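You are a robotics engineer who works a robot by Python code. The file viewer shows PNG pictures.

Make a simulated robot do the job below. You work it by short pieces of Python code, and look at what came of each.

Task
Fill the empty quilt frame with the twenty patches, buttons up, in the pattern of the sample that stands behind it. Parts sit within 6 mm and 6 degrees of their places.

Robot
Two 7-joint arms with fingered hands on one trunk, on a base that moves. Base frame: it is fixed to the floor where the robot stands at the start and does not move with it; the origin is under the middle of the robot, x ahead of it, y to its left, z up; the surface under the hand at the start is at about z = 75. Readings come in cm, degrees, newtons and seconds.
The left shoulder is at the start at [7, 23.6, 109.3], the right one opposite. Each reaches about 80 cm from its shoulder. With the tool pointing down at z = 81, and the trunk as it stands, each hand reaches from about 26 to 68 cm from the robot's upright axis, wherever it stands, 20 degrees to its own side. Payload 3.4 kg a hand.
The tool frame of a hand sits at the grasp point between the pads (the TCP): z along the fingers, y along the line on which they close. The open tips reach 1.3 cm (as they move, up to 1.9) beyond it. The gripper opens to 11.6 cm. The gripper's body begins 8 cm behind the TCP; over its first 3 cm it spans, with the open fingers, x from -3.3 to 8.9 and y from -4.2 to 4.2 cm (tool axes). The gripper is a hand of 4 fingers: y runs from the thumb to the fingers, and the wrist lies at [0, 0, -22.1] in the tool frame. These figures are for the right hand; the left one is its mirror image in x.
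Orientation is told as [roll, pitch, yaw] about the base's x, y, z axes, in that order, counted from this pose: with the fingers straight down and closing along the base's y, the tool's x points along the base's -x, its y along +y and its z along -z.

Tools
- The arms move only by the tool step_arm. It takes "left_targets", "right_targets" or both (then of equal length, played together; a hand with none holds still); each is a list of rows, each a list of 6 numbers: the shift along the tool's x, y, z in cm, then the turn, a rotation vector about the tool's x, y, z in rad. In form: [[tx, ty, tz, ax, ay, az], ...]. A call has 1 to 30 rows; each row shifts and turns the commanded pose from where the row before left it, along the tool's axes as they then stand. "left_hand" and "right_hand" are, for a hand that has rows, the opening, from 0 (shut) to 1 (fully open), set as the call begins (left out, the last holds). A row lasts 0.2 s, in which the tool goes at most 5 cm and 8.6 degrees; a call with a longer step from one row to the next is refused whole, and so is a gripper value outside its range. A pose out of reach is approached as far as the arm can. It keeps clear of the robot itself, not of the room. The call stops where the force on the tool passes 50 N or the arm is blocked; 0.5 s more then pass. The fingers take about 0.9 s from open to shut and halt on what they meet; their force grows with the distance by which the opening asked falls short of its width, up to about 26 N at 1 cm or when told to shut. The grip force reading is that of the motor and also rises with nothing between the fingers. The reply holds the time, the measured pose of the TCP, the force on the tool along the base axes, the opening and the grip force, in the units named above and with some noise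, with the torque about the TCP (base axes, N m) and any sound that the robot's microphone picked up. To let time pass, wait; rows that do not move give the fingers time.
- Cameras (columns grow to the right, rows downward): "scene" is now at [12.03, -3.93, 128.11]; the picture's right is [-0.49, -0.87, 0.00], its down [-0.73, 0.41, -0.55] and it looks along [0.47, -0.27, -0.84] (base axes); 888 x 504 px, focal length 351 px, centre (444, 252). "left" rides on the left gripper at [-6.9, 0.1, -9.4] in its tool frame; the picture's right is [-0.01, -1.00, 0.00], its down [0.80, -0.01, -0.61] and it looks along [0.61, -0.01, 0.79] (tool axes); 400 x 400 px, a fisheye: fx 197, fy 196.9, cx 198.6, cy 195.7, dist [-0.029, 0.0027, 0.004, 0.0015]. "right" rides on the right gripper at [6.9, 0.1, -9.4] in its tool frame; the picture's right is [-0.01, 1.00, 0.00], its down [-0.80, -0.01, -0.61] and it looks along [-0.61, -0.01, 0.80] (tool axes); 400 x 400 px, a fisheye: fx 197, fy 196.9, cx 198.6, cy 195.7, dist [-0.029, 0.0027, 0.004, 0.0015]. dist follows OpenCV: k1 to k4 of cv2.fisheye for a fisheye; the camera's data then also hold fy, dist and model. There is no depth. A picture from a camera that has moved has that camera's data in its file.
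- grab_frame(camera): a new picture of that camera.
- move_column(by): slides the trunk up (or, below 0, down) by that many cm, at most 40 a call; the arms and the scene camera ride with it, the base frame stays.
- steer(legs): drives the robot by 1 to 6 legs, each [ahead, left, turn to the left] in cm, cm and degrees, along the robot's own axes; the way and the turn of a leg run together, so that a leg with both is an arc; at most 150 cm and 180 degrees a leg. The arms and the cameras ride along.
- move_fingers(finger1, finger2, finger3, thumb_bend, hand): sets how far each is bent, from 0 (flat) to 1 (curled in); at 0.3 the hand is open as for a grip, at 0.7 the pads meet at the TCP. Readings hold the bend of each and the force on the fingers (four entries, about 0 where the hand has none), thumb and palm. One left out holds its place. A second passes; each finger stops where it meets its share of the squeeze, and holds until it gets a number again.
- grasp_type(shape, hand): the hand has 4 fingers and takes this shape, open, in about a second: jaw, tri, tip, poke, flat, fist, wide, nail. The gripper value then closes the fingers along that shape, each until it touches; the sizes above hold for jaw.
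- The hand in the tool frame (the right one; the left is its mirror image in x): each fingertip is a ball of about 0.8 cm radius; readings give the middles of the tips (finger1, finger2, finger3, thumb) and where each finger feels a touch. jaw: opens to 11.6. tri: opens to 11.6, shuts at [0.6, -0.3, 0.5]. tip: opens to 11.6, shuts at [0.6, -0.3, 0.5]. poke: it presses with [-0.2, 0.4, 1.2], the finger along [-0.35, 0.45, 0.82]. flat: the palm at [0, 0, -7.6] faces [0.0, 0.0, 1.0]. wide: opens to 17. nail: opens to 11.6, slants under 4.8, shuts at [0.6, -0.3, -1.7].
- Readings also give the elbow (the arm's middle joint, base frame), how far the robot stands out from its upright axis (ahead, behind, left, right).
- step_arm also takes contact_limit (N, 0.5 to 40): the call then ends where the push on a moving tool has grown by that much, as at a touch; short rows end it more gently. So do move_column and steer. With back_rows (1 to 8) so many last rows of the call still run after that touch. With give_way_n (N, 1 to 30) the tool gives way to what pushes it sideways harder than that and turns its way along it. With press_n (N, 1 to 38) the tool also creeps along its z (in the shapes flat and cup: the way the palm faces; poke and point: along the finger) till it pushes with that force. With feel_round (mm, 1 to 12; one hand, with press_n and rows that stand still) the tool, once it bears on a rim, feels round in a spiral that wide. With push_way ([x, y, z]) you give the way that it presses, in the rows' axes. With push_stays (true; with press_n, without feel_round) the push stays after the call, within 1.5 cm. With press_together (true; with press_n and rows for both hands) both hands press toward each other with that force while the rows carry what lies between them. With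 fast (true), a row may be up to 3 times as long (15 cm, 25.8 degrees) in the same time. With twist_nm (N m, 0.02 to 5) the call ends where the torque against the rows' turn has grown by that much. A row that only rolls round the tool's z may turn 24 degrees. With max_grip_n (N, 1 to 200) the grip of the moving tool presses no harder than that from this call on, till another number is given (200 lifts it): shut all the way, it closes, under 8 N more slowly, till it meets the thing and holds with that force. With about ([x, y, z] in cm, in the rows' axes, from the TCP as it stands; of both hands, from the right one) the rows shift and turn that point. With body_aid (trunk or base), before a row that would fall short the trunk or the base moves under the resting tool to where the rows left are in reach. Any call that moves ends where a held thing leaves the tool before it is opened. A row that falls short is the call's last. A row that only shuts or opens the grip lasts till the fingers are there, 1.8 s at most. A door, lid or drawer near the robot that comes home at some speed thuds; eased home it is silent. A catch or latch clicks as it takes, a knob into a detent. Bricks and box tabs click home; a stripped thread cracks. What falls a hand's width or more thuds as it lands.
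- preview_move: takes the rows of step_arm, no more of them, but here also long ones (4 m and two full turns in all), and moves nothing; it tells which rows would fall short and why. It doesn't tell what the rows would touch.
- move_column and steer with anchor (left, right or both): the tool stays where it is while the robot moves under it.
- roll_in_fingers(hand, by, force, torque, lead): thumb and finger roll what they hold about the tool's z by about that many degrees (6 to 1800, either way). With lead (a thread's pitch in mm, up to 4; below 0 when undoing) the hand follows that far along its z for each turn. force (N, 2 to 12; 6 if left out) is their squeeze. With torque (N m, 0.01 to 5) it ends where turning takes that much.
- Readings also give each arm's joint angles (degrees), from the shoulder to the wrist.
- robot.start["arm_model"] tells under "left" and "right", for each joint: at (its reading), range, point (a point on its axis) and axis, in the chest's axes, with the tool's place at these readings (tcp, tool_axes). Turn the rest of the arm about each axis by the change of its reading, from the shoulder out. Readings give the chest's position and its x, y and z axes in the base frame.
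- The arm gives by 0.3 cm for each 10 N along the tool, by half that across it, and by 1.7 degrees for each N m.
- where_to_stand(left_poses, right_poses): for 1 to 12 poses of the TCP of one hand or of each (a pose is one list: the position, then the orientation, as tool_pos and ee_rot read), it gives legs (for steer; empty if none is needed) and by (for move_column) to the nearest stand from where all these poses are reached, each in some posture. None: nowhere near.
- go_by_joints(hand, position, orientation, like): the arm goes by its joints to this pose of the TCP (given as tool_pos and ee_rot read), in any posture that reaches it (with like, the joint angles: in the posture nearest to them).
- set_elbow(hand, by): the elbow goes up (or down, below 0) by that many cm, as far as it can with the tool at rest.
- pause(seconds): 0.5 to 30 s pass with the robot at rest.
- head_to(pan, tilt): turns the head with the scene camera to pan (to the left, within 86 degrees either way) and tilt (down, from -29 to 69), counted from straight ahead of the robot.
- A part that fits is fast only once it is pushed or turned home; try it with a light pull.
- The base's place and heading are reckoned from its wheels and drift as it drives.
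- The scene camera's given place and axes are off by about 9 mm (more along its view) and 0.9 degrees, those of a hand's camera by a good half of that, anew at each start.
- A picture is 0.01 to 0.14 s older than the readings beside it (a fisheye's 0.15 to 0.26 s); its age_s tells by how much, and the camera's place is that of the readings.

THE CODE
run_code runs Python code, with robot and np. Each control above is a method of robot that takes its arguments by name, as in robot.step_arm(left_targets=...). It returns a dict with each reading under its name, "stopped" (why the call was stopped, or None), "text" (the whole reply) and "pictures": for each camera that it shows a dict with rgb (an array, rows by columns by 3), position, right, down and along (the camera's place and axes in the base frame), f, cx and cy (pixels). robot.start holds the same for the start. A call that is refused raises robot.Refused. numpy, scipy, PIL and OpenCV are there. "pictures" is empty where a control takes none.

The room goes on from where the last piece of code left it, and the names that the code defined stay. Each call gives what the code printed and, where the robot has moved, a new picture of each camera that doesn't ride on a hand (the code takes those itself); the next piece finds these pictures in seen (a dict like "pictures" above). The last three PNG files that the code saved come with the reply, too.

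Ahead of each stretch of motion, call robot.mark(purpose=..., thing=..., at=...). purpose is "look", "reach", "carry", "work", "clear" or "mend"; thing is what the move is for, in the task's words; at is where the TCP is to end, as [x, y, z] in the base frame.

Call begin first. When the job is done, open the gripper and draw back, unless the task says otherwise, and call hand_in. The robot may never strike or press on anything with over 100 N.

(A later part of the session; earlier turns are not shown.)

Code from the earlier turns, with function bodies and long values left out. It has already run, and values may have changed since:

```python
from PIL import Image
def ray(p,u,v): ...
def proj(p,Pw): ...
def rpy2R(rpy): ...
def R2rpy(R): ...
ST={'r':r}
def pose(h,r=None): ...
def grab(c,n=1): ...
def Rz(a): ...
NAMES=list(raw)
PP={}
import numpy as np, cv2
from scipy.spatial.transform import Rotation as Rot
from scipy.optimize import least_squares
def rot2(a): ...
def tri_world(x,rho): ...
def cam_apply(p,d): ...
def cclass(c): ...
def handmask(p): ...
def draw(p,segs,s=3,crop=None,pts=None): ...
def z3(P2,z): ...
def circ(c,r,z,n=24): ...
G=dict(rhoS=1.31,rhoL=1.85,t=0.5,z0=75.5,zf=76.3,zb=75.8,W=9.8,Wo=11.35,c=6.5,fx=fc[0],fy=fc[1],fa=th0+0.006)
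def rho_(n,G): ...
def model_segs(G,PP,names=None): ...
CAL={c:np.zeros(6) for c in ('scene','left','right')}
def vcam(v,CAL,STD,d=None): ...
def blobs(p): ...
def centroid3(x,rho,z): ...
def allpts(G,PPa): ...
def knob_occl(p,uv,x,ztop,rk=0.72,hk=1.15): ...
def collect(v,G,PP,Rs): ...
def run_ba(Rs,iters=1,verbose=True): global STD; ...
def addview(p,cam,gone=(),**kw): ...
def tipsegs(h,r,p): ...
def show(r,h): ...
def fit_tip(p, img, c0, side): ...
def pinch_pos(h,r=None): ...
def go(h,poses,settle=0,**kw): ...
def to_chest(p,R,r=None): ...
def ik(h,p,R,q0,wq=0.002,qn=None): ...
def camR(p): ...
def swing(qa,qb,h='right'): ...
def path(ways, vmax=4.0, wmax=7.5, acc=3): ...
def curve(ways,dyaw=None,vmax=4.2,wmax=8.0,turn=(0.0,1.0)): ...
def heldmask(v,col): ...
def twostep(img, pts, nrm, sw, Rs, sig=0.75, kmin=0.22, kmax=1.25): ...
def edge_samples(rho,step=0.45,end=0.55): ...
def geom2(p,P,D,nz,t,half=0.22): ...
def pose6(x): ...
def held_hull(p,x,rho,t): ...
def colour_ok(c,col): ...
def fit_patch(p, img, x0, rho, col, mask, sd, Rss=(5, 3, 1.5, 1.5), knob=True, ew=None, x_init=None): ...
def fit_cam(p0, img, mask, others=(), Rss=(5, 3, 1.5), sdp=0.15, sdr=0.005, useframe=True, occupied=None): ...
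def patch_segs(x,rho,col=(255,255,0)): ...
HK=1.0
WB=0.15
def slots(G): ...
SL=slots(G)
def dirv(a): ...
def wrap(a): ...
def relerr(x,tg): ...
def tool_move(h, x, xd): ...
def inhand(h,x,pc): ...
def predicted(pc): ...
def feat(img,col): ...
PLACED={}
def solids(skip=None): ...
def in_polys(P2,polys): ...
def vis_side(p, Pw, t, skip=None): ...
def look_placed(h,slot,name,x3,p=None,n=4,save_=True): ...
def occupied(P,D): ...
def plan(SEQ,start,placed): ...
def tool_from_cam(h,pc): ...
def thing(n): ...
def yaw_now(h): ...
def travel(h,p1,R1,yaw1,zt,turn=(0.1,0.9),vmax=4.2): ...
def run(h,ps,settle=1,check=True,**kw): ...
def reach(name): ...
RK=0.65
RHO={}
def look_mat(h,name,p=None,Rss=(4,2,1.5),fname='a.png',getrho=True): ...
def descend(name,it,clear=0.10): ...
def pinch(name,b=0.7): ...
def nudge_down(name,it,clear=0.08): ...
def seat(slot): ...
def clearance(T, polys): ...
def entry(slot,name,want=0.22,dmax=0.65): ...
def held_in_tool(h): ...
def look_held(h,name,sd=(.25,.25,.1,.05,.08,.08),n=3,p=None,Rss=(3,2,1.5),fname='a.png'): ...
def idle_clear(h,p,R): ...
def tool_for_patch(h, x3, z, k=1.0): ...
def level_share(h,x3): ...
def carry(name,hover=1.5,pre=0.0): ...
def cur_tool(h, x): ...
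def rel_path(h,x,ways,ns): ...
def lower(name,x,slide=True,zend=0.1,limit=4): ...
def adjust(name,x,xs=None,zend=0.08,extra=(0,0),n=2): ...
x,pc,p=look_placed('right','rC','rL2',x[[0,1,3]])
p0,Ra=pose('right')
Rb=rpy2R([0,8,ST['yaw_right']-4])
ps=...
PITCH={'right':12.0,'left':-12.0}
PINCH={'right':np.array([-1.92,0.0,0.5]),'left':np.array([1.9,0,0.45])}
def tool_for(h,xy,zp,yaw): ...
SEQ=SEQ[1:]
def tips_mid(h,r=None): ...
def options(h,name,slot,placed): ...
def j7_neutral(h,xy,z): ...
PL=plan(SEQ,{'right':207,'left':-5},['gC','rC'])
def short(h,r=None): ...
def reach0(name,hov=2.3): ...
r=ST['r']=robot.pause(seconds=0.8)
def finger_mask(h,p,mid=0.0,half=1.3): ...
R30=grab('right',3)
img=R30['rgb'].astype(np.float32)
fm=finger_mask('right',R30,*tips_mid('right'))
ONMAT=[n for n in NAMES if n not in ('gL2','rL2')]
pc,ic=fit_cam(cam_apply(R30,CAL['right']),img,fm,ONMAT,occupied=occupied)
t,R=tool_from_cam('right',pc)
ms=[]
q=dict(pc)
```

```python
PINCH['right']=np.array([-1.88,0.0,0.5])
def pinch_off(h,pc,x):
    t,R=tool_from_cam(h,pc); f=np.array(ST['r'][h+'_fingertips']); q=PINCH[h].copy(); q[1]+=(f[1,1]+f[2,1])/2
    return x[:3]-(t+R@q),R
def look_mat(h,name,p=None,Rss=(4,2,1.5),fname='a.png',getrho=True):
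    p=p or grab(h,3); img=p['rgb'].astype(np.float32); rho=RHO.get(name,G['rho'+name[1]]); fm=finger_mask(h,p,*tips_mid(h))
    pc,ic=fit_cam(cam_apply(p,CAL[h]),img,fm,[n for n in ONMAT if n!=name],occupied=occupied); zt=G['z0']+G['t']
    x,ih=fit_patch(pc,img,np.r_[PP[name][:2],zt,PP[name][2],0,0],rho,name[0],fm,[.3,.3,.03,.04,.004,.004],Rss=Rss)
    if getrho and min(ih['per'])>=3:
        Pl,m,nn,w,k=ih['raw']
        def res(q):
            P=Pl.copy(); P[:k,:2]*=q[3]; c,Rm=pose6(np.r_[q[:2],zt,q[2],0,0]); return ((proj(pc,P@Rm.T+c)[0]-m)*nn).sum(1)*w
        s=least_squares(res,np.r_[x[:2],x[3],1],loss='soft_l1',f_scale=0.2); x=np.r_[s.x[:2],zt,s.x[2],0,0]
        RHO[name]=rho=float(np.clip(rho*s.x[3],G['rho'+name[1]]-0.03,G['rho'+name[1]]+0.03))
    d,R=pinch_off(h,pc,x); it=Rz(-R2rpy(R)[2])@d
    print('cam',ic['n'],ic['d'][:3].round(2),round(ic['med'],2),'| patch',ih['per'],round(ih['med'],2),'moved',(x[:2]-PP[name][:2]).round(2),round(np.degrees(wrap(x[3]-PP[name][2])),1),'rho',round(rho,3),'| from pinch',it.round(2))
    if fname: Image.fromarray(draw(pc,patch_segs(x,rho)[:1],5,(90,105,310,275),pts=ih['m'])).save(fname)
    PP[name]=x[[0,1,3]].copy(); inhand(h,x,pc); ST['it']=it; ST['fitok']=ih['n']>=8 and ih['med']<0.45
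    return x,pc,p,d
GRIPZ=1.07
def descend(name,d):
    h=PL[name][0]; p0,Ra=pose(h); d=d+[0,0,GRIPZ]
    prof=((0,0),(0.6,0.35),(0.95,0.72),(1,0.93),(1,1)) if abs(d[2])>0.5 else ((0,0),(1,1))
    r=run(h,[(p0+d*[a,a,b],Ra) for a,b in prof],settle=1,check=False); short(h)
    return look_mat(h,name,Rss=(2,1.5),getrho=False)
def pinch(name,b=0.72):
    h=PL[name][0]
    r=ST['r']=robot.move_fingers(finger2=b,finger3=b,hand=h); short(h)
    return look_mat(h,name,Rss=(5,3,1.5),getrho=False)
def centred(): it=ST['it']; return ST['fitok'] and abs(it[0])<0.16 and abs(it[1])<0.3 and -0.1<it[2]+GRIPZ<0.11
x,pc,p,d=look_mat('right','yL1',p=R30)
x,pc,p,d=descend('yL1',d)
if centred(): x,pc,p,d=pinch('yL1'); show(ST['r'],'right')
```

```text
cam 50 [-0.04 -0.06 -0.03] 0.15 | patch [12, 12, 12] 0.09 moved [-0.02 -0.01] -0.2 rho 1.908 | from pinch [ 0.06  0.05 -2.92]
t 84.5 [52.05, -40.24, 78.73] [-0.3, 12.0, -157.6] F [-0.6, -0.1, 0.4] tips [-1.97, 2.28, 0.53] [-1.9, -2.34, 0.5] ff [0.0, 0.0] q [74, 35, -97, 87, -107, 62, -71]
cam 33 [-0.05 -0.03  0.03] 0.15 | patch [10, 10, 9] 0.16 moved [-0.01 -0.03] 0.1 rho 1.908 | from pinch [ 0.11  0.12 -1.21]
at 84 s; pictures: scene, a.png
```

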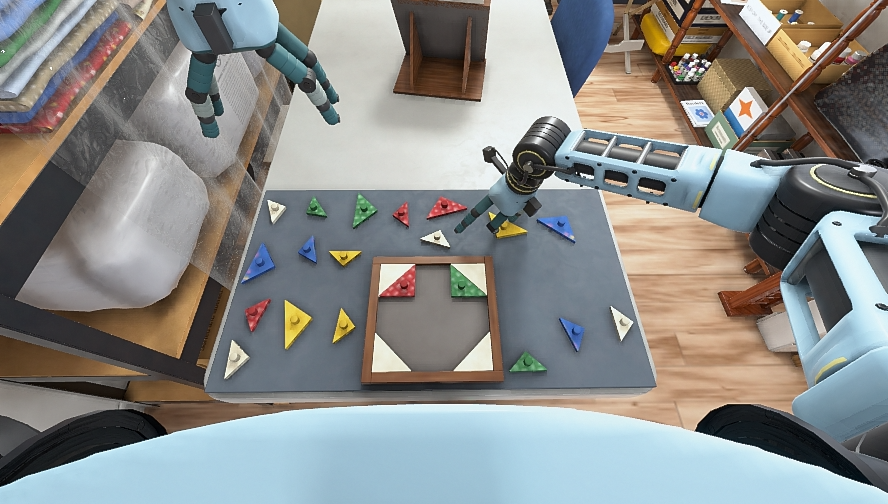

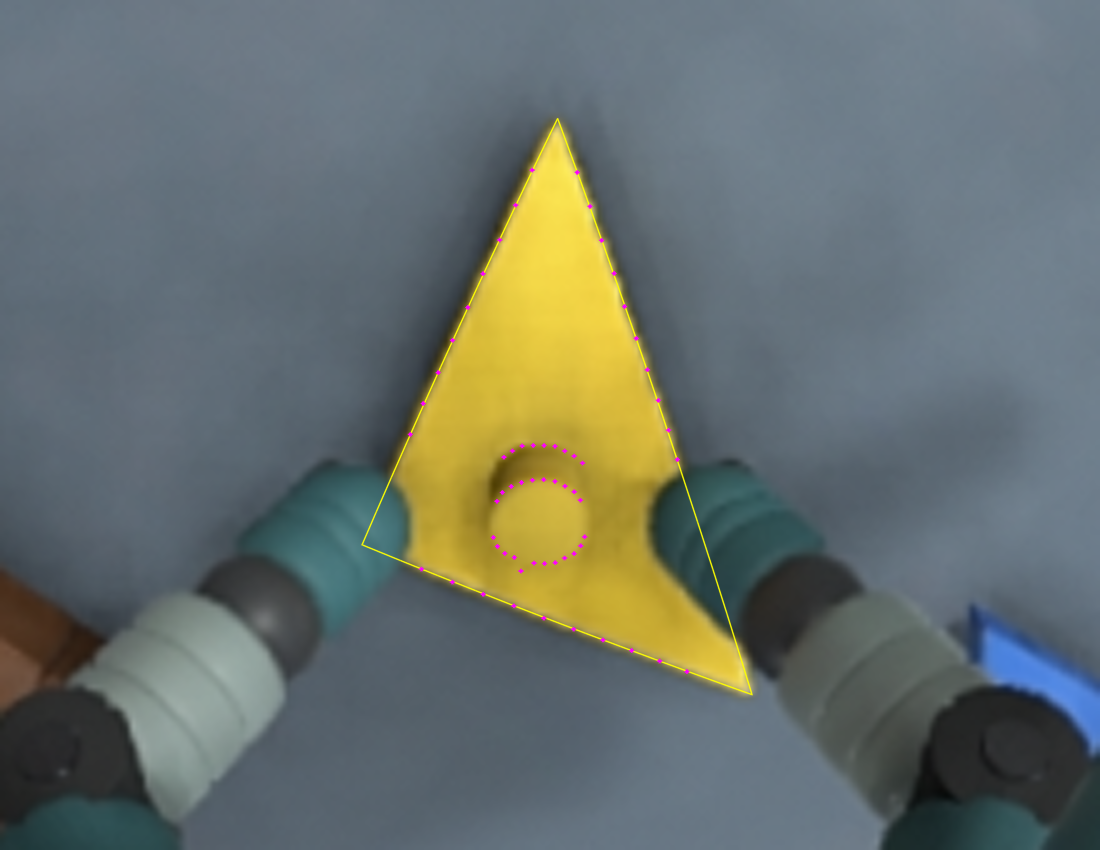

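```python
x,pc,p,d=pinch('yL1'); show(ST['r'],'right')
```

```text
t 85.7 [52.07, -40.23, 78.76] [-0.3, 12.0, -157.5] F [0.05, 0.18, 0.04] tips [-1.96, 1.25, 0.54] [-1.9, -1.25, 0.44] ff [2.9, 3.1] q [74, 35, -96, 87, -107, 62, -71]
cam 38 [-0.   -0.1   0.05] 0.14 | patch [6, 9, 9] 0.09 moved [ 0.02 -0.02] -0.0 rho 1.908 | from pinch [ 0.2   0.07 -1.18]
t: 85.7; right_tool_pos: [52.07, -40.23, 78.76]; right_ee_rot: [-0.3, 12.0, -157.5]; right_ft_force: [-1.0, -0.2, 0.2]; right_mean force: [0.05, 0.18, 0.04]; right_ft_torque: [0.0, -0.04, -0.01]; right_finger_gap: 17.09; right_gripper_force: 3.1; right_shape: fingers; right_bend: [0.0, 0.66, 0.67, 0.1]; right_finger forces: [0.0, 2.9, 3.1, 0.1, 0.1, 0.0]; right_fingertips: [[1.9, 9.44, -1.39], [-1.96, 1.25, 0.54], [-1.9, -1.25, 0.44], [1.93, -9.09, -1.11]]; right_touch: [-, [-1.88, 0.73, 0.49], [-1.89, -0.58, 0.5], -]; right_joint angles: [73.7, 35.3, -96.5, 87.0, -106.9, 62.0, -71.2]; right_elbow: [23.81, -58.34, 109.79]; robot x, y, heading: [3.77, -15.35, -14.5]; chest position: [4.19, -14.98, 116.83]
at 86 s; pictures: scene, a.png
```

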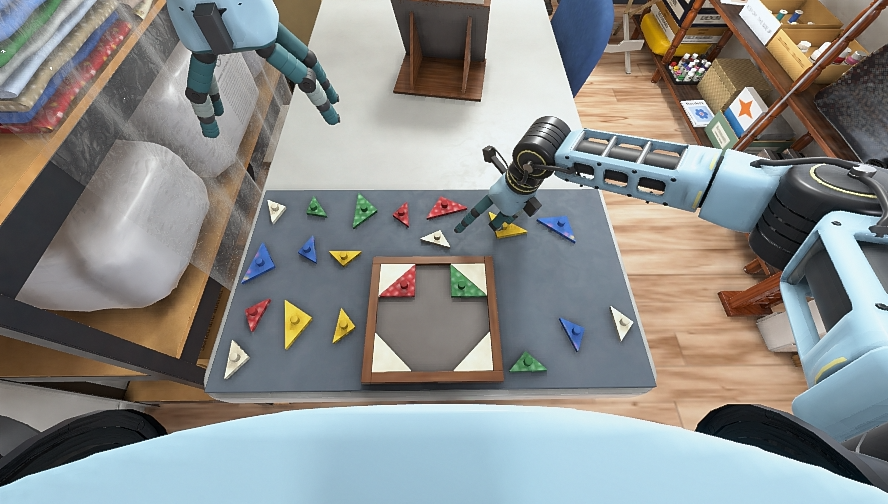

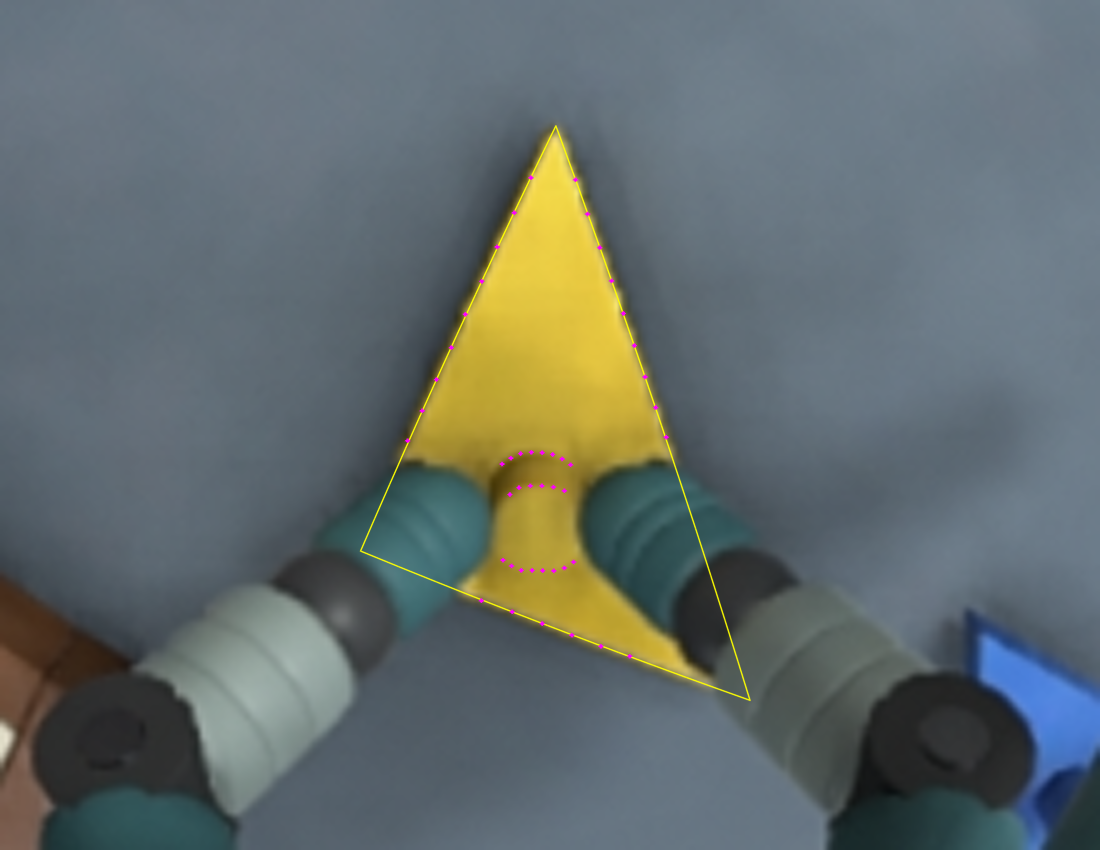

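```python
def idle_clear(h,p,R):
    f=np.array(ST['r'][h+'_fingertips']); best=9
    for q in f[[0,3]]:
        c=p+R@q
        for nn,xx in PLACED.values():
            best=min(best,np.hypot(max(0,np.linalg.norm(c[:2]-xx[:2])-RK),max(0,c[2]-G['zf']-HK))-0.9)
        best=min(best,c[2]-0.9-G['zf'])
    return best
def tool_for_patch(h,x3,z,k=1.0):
    ct,Rt=held_in_tool(h); Rfull=Rz(np.degrees(x3[2]))@Rt.T; e=R2rpy(Rfull)
    R=rpy2R([e[0]*k,PITCH[h]+(e[1]-PITCH[h])*k,e[2]]); Rw=R@Rt; R=Rz(np.degrees(wrap(x3[2]-np.arctan2(Rw[1,0],Rw[0,0]))))@R
    return np.r_[x3[:2],z]-R@ct,R
def look_held(h,name,sd=(.2,.2,.08,.05,.06,.06),n=3,p=None,Rss=(3,2,1.5),fname='a.png'):
    p=p or grab(h,n); img=p['rgb'].astype(np.float32); p0=cam_apply(p,CAL[h]); rho=RHO.get(name,G['rho'+name[1]])
    fm=finger_mask(h,p,*tips_mid(h)); x0=predicted(p0)
    mask=fm|cv2.dilate(held_hull(p0,x0,rho,G['t']),np.ones((11,11),np.uint8))
    for nn,xx in PLACED.values(): cv2.fillConvexPoly(mask,cv2.convexHull(np.round(proj(p0,np.vstack([circ(xx,0.8,G['zf']),circ(xx,0.8,G['zf']+1.05)]))[0]).astype(np.int32)),1)
    pc,ic=fit_cam(p0,img,mask,ONMAT,occupied=occupied); x0=predicted(pc)
    x,ih=fit_patch(pc,img,x0,rho,name[0],fm,sd,Rss=Rss)
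    print('cam',ic['n'],ic['d'][:3].round(2),np.degrees(ic['d'][3:]).round(2),round(ic['med'],2),'| patch',ih['per'],round(ih['med'],2),'sd',ih['sd'][:3].round(2),np.degrees(ih['sd'][3:]).round(1),'slip',(x-x0)[:3].round(2),np.degrees(wrap((x-x0)[3:])).round(1))
    inhand(h,x,pc); ST['fitok']=ih['n']>=8 and ih['med']<0.4 and ic['n']>30
    segs=patch_segs(x,rho)+[(z3(tri_world(xx,G['rho'+nn[1]]),G['zf']),(0,255,255)) for nn,xx in PLACED.values()]
    if fname: Image.fromarray(draw(pc,segs,5,(60,85,340,305),pts=ih['m'])).save(fname)
    return x,pc,p
x,pc,p=carry('yL1')
```

```text
t 89.1 [30.08, -27.71, 80.92] [-0.4, 12.4, 100.8] F [-0.15, 0.25, -0.44] tips [-1.96, 1.25, 0.54] [-1.79, -1.13, 0.53] ff [2.6, 2.5] q [65, 23, -99, 124, -123, 100, 77]
aim [ 30.24 -27.84  81.  ] 14 rows; entry offset [0.19 0.03] clear 0.23 level 1
cam 97 [ 0.04 -0.06 -0.07] [ 0.11  0.29 -0.76] 0.17 | patch [5, 9, 8] 0.13 sd [0.01 0.02 0.04] [0.3 0.9 1.4] slip [-0.02  0.15  0.03] [ 4.8 -3.   1.2]
along apex 0.34 across 0.09 z 1.48 yaw 5.2 tilt -3.5 0.9 in tool [-2.47  0.05  1.55]
at 89 s; pictures: scene, a.png
```

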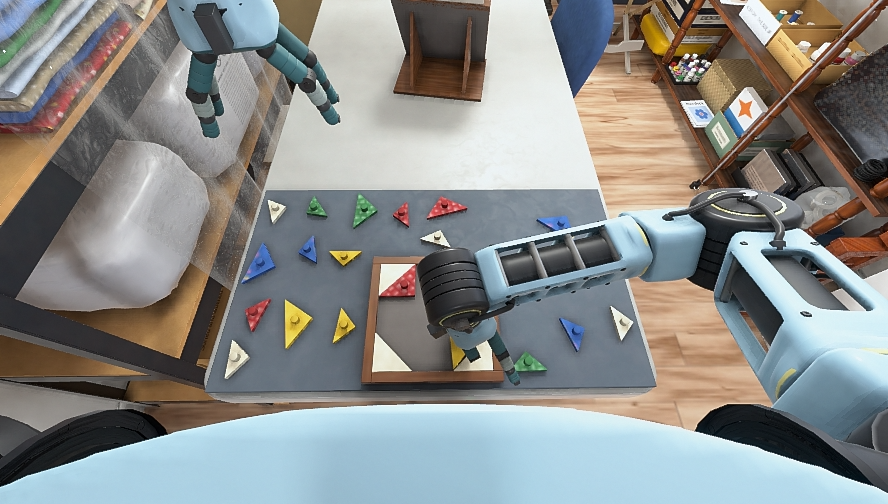

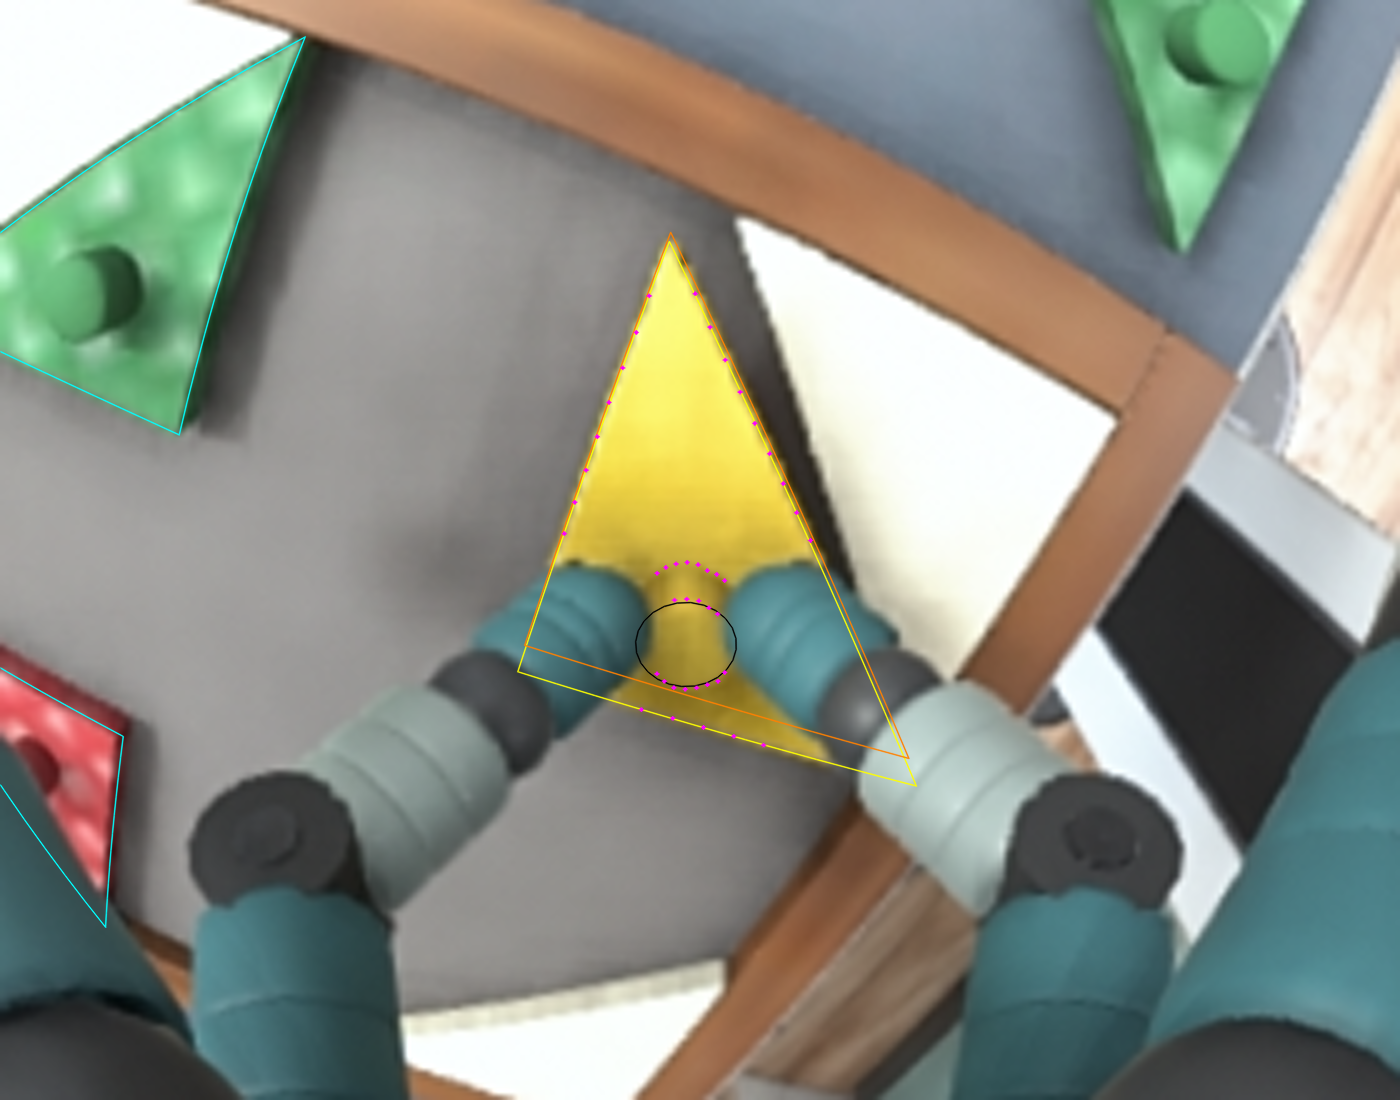

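```python
x,pc,p=lower('yL1',x)
```

```text
t 90.9 [29.78, -28.04, 79.31] [0.6, 8.8, 95.8] F [0.74, 0.64, 2.14] tips [-1.96, 1.25, 0.54] [-1.87, -1.18, 0.52] ff [2.7, 3.9] q [62, 27, -98, 123, -123, 96, 79]
cam 96 [0.12 0.06 0.07] [ 0.1   0.1  -0.15] 0.14 | patch [5, 9, 8] 0.16 sd [0.01 0.02 0.04] [0.3 0.9 1.3] slip [0.05 0.04 0.02] [ 0.2 -0.6 -0.2]
along apex 0.07 across 0.16 z -0.00 yaw -0.4 tilt -0.4 0.2 | from seat: along apex 0.13 across 0.16 z -0.00 yaw -0.4 tilt -0.4 0.2 level 1
at 91 s; pictures: scene, a.png
```

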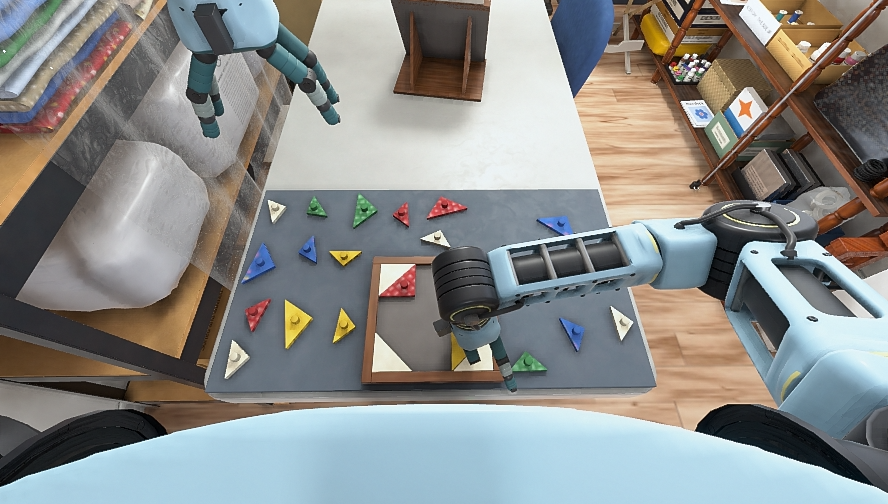

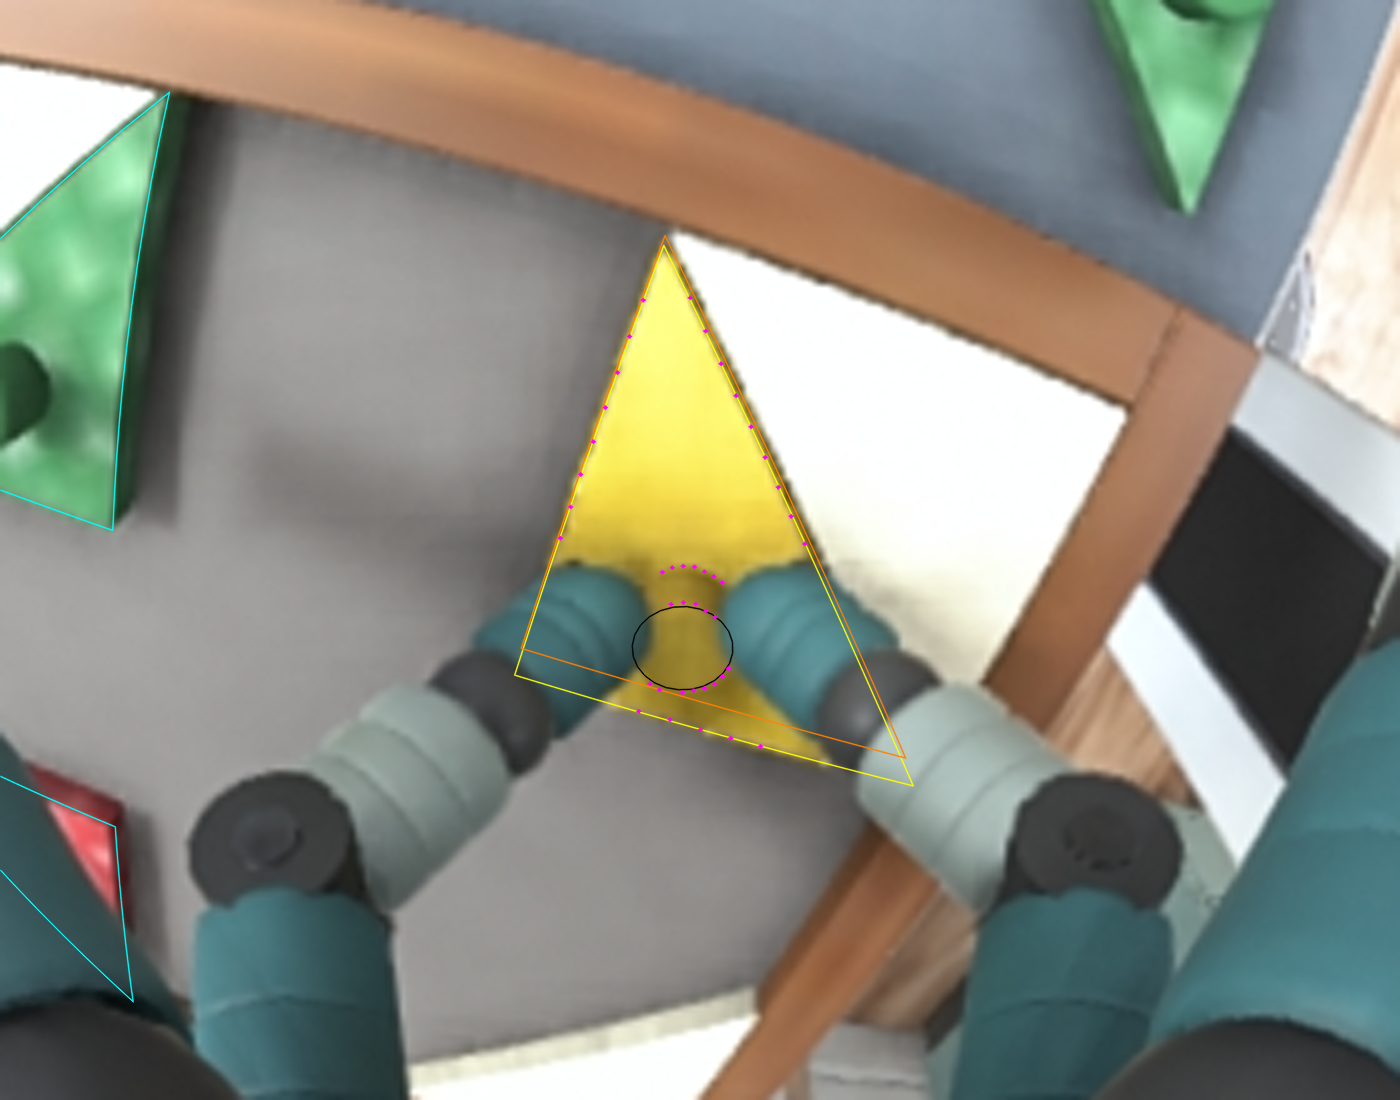

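```python
x,pc,p=adjust('yL1',x,zend=0.14)
```

```text
t 91.8 [29.65, -28.24, 79.45] [0.1, 8.8, 96.2] F [0.78, 1.87, 1.51] tips [-1.84, 1.19, 0.48] [-1.87, -1.18, 0.52] ff [2.1, 3.0] q [62, 27, -98, 124, -124, 96, 79]
cam 89 [ 0.04 -0.07  0.15] [0.13 0.   0.02] 0.13 | patch [5, 9, 8] 0.12 sd [0.02 0.03 0.05] [0.3 0.8 1.4] slip [-0.01  0.05  0.04] [-0.2 -0.   0.4]
along apex -0.03 across 0.10 z 0.04 yaw -0.2 tilt -0.7 0.3 | from seat: along apex 0.03 across 0.10 z 0.04 yaw -0.2 tilt -0.7 0.3
at 92 s; pictures: scene, a.png
```

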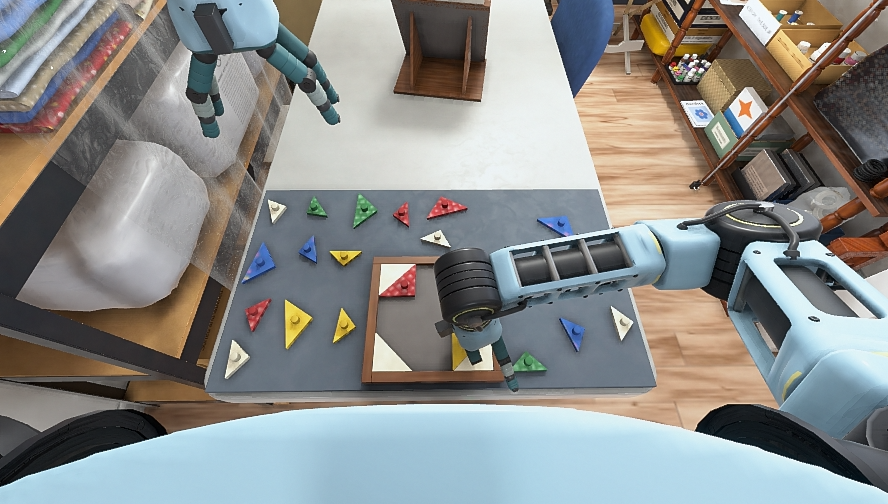

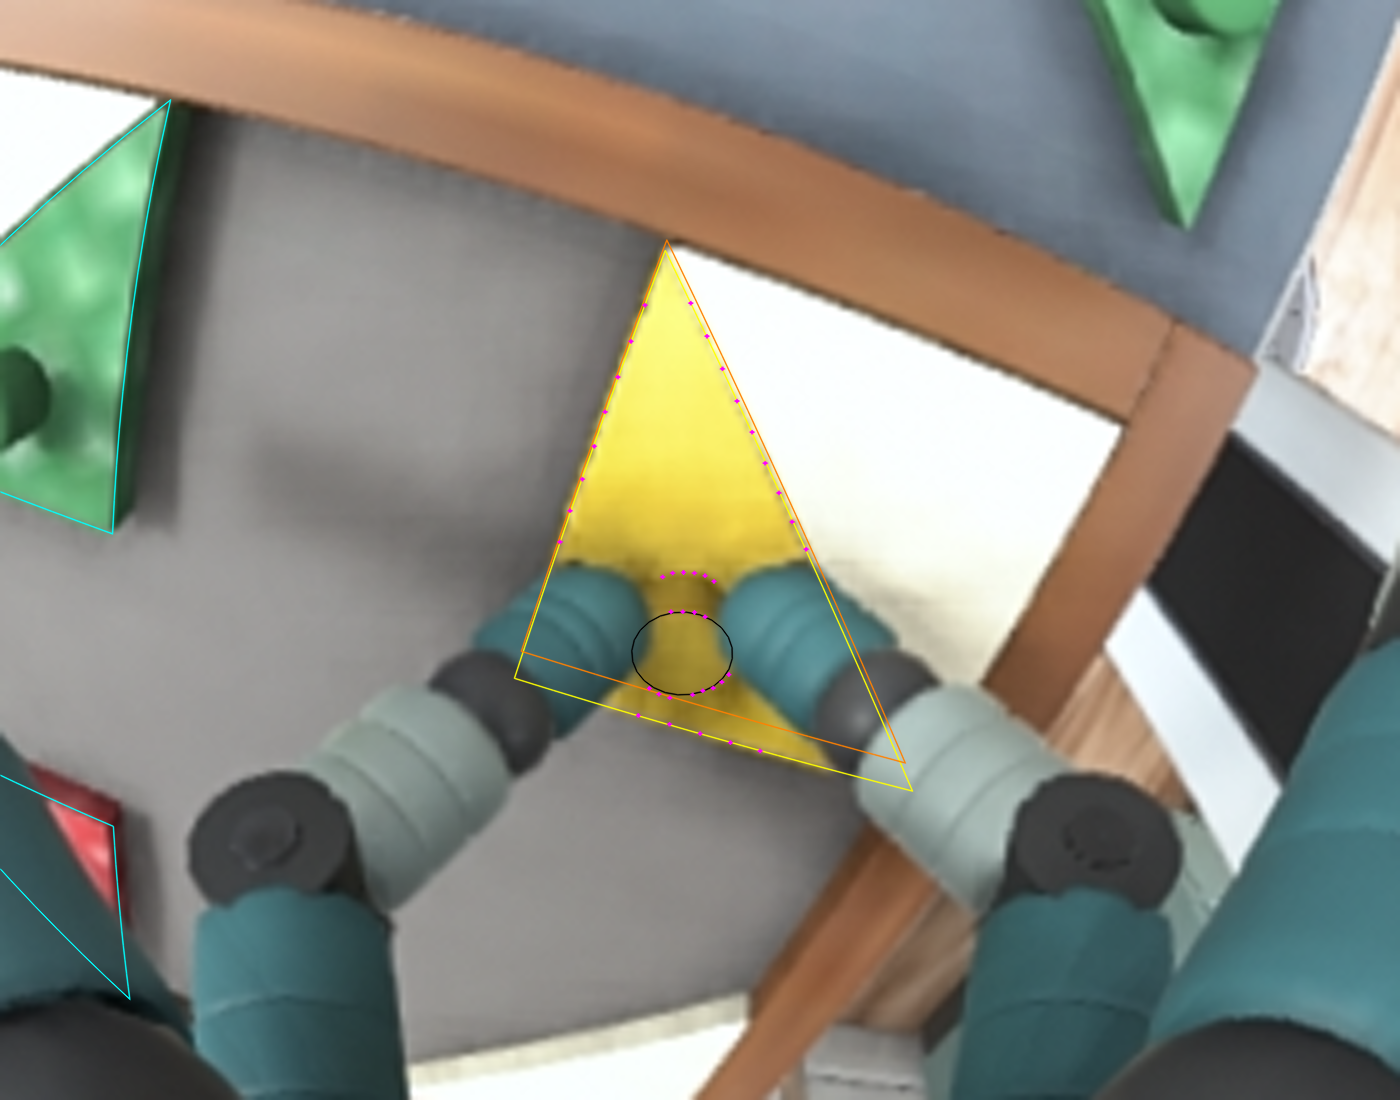

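```python
def look_placed(h,slot,name,x3,p=None,n=3,fname='b.png'):
    p=p or grab(h,n); img=p['rgb'].astype(np.float32); p0=cam_apply(p,CAL[h]); rho=RHO.get(name,G['rho'+name[1]])
    fm=finger_mask(h,p,*tips_mid(h)); x0=np.r_[x3[:2],G['zf'],x3[2],0,0]; mask=fm.copy()
    for nn,xx in PLACED.values(): cv2.fillConvexPoly(mask,cv2.convexHull(np.round(proj(p0,np.vstack([circ(xx,0.8,G['zf']),circ(xx,0.8,G['zf']+1.05)]))[0]).astype(np.int32)),1)
    pc,ic=fit_cam(p0,img,mask,ONMAT,occupied=occupied)
    x,ih=fit_patch(pc,img,x0,rho,name[0],fm,[.15,.15,.03,.03,.01,.01],skip=slot)
    print('placed: cam',ic['n'],round(ic['med'],2),'| patch',ih['per'],round(ih['med'],2),relerr(x,SL[slot]))
    PLACED[slot]=(name,x[[0,1,3]].copy())
    segs=[(z3(tri_world(xx,G['rho'+nn[1]]),G['zf']),(0,255,255)) for nn,xx in PLACED.values()]
    if fname: Image.fromarray(draw(pc,segs,5,(60,85,340,305),pts=ih['m'])).save(fname)
    return x,pc,p
def release(name,x,b=0.605):
    h,slot=PL[name][:2]
    robot.mark(purpose='clear',thing=thing(name),at=[float(q) for q in pose(h)[0]+[0,0,4]])
    r=ST['r']=robot.move_fingers(finger2=b,finger3=b,hand=h); short(h)
    PLACED[slot]=(name,x[[0,1,3]].copy())
    return look_placed(h,slot,name,x[[0,1,3]])
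def survey(update=True,fname='c.png',p=None):
    p=p or grab('scene',6); img=p['rgb'].astype(np.float32); mask=handmask(p); p0=cam_apply(p,CAL['scene'])
    for nn,xx in PLACED.values(): cv2.fillConvexPoly(mask,cv2.convexHull(np.round(proj(p0,np.vstack([circ(xx,0.7,G['zf']),circ(xx,0.7,G['zf']+1.0)]))[0]).astype(np.int32)),1)
    global WB; wb=WB; WB=0.03
    pc,ic=fit_cam(p0,img,mask,ONMAT,Rss=(3,1.5,1.5),occupied=occupied); WB=wb; ms=[]; out=[]
    for s,(n,xx) in list(PLACED.items()):
        x,ih=fit_patch(pc,img,np.r_[xx[:2],G['zf'],xx[2],0,0],G['rho'+n[1]],n[0],None,[.08,.08,.001,.012,.0005,.0005],Rss=(1.5,1.5),knob=False,skip=s); ms.append(ih['m'])
        d=rot2(SL[s][2]).T@(x[:2]-SL[s][:2]); d0=rot2(SL[s][2]).T@(xx[:2]-SL[s][:2])
        out.append('%s %s [%.2f %.2f %.1f] was [%.2f %.2f %.1f]'%(s,ih['per'],d[0],d[1],np.degrees(wrap(x[3]-SL[s][2])),d0[0],d0[1],np.degrees(wrap(xx[2]-SL[s][2]))))
        if update and min(ih['per'])>=3 and ih['med']<0.3: PLACED[s]=(n,x[[0,1,3]].copy())
    print('survey cam',ic['n'],ic['d'][:3].round(2),round(ic['med'],2)); print('\n'.join(out))
    c=proj(pc,np.array([G['fx'],G['fy'],G['zf']]))[0].astype(int)
    if fname: Image.fromarray(draw(pc,[],8,(c[0]-80,c[1]-70,c[0]+80,c[1]+75))).save(fname)
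    return pc,p
x,pc,p=release('yL1',x)
reach0('bL1'); x,pc,p,d=look_mat('right','bL1')
_=survey(update=False)
```

```text
t 93.1 [29.76, -28.34, 79.28] [0.2, 8.9, 96.3] F [0.14, 0.6, 0.39] tips [-1.85, 2.2, 0.48] [-1.89, -2.2, 0.59] ff [0.1, 0.0] q [62, 27, -98, 124, -124, 96, 79]
placed: cam 104 0.2 | patch [10, 9, 8] 0.12 along apex -0.04 across 0.11 z -0.00 yaw -0.1 tilt 0.0 0.3
t 98.1 [48.82, -51.27, 80.0] [0.0, 12.2, -103.1] F [0.76, -0.46, -0.86] tips [-1.98, 2.29, 0.57] [-1.92, -2.2, 0.38] ff [0.0, 0.1] q [77, 48, -98, 79, -84, 65, -153]
aim [ 48.72 -51.02  79.82] 22 rows
cam 0 [0. 0. 0.] 9 | patch [11, 12, 7] 0.14 moved [-0.06  0.14] -0.1 rho 1.902 | from pinch [-0.19 -0.25 -2.38]
survey cam 346 [-0.05 -0.09 -0.08] 0.12
gC [12, 18, 12] [-0.01 0.05 0.4] was [0.04 0.10 0.4]
rC [12, 18, 11] [-0.03 0.01 -0.1] was [0.08 -0.00 -0.6]
yC [12, 18, 12] [-0.02 0.09 -0.2] was [-0.04 0.11 -0.1]
at 98 s; pictures: scene, b.png, a.png, c.png
```

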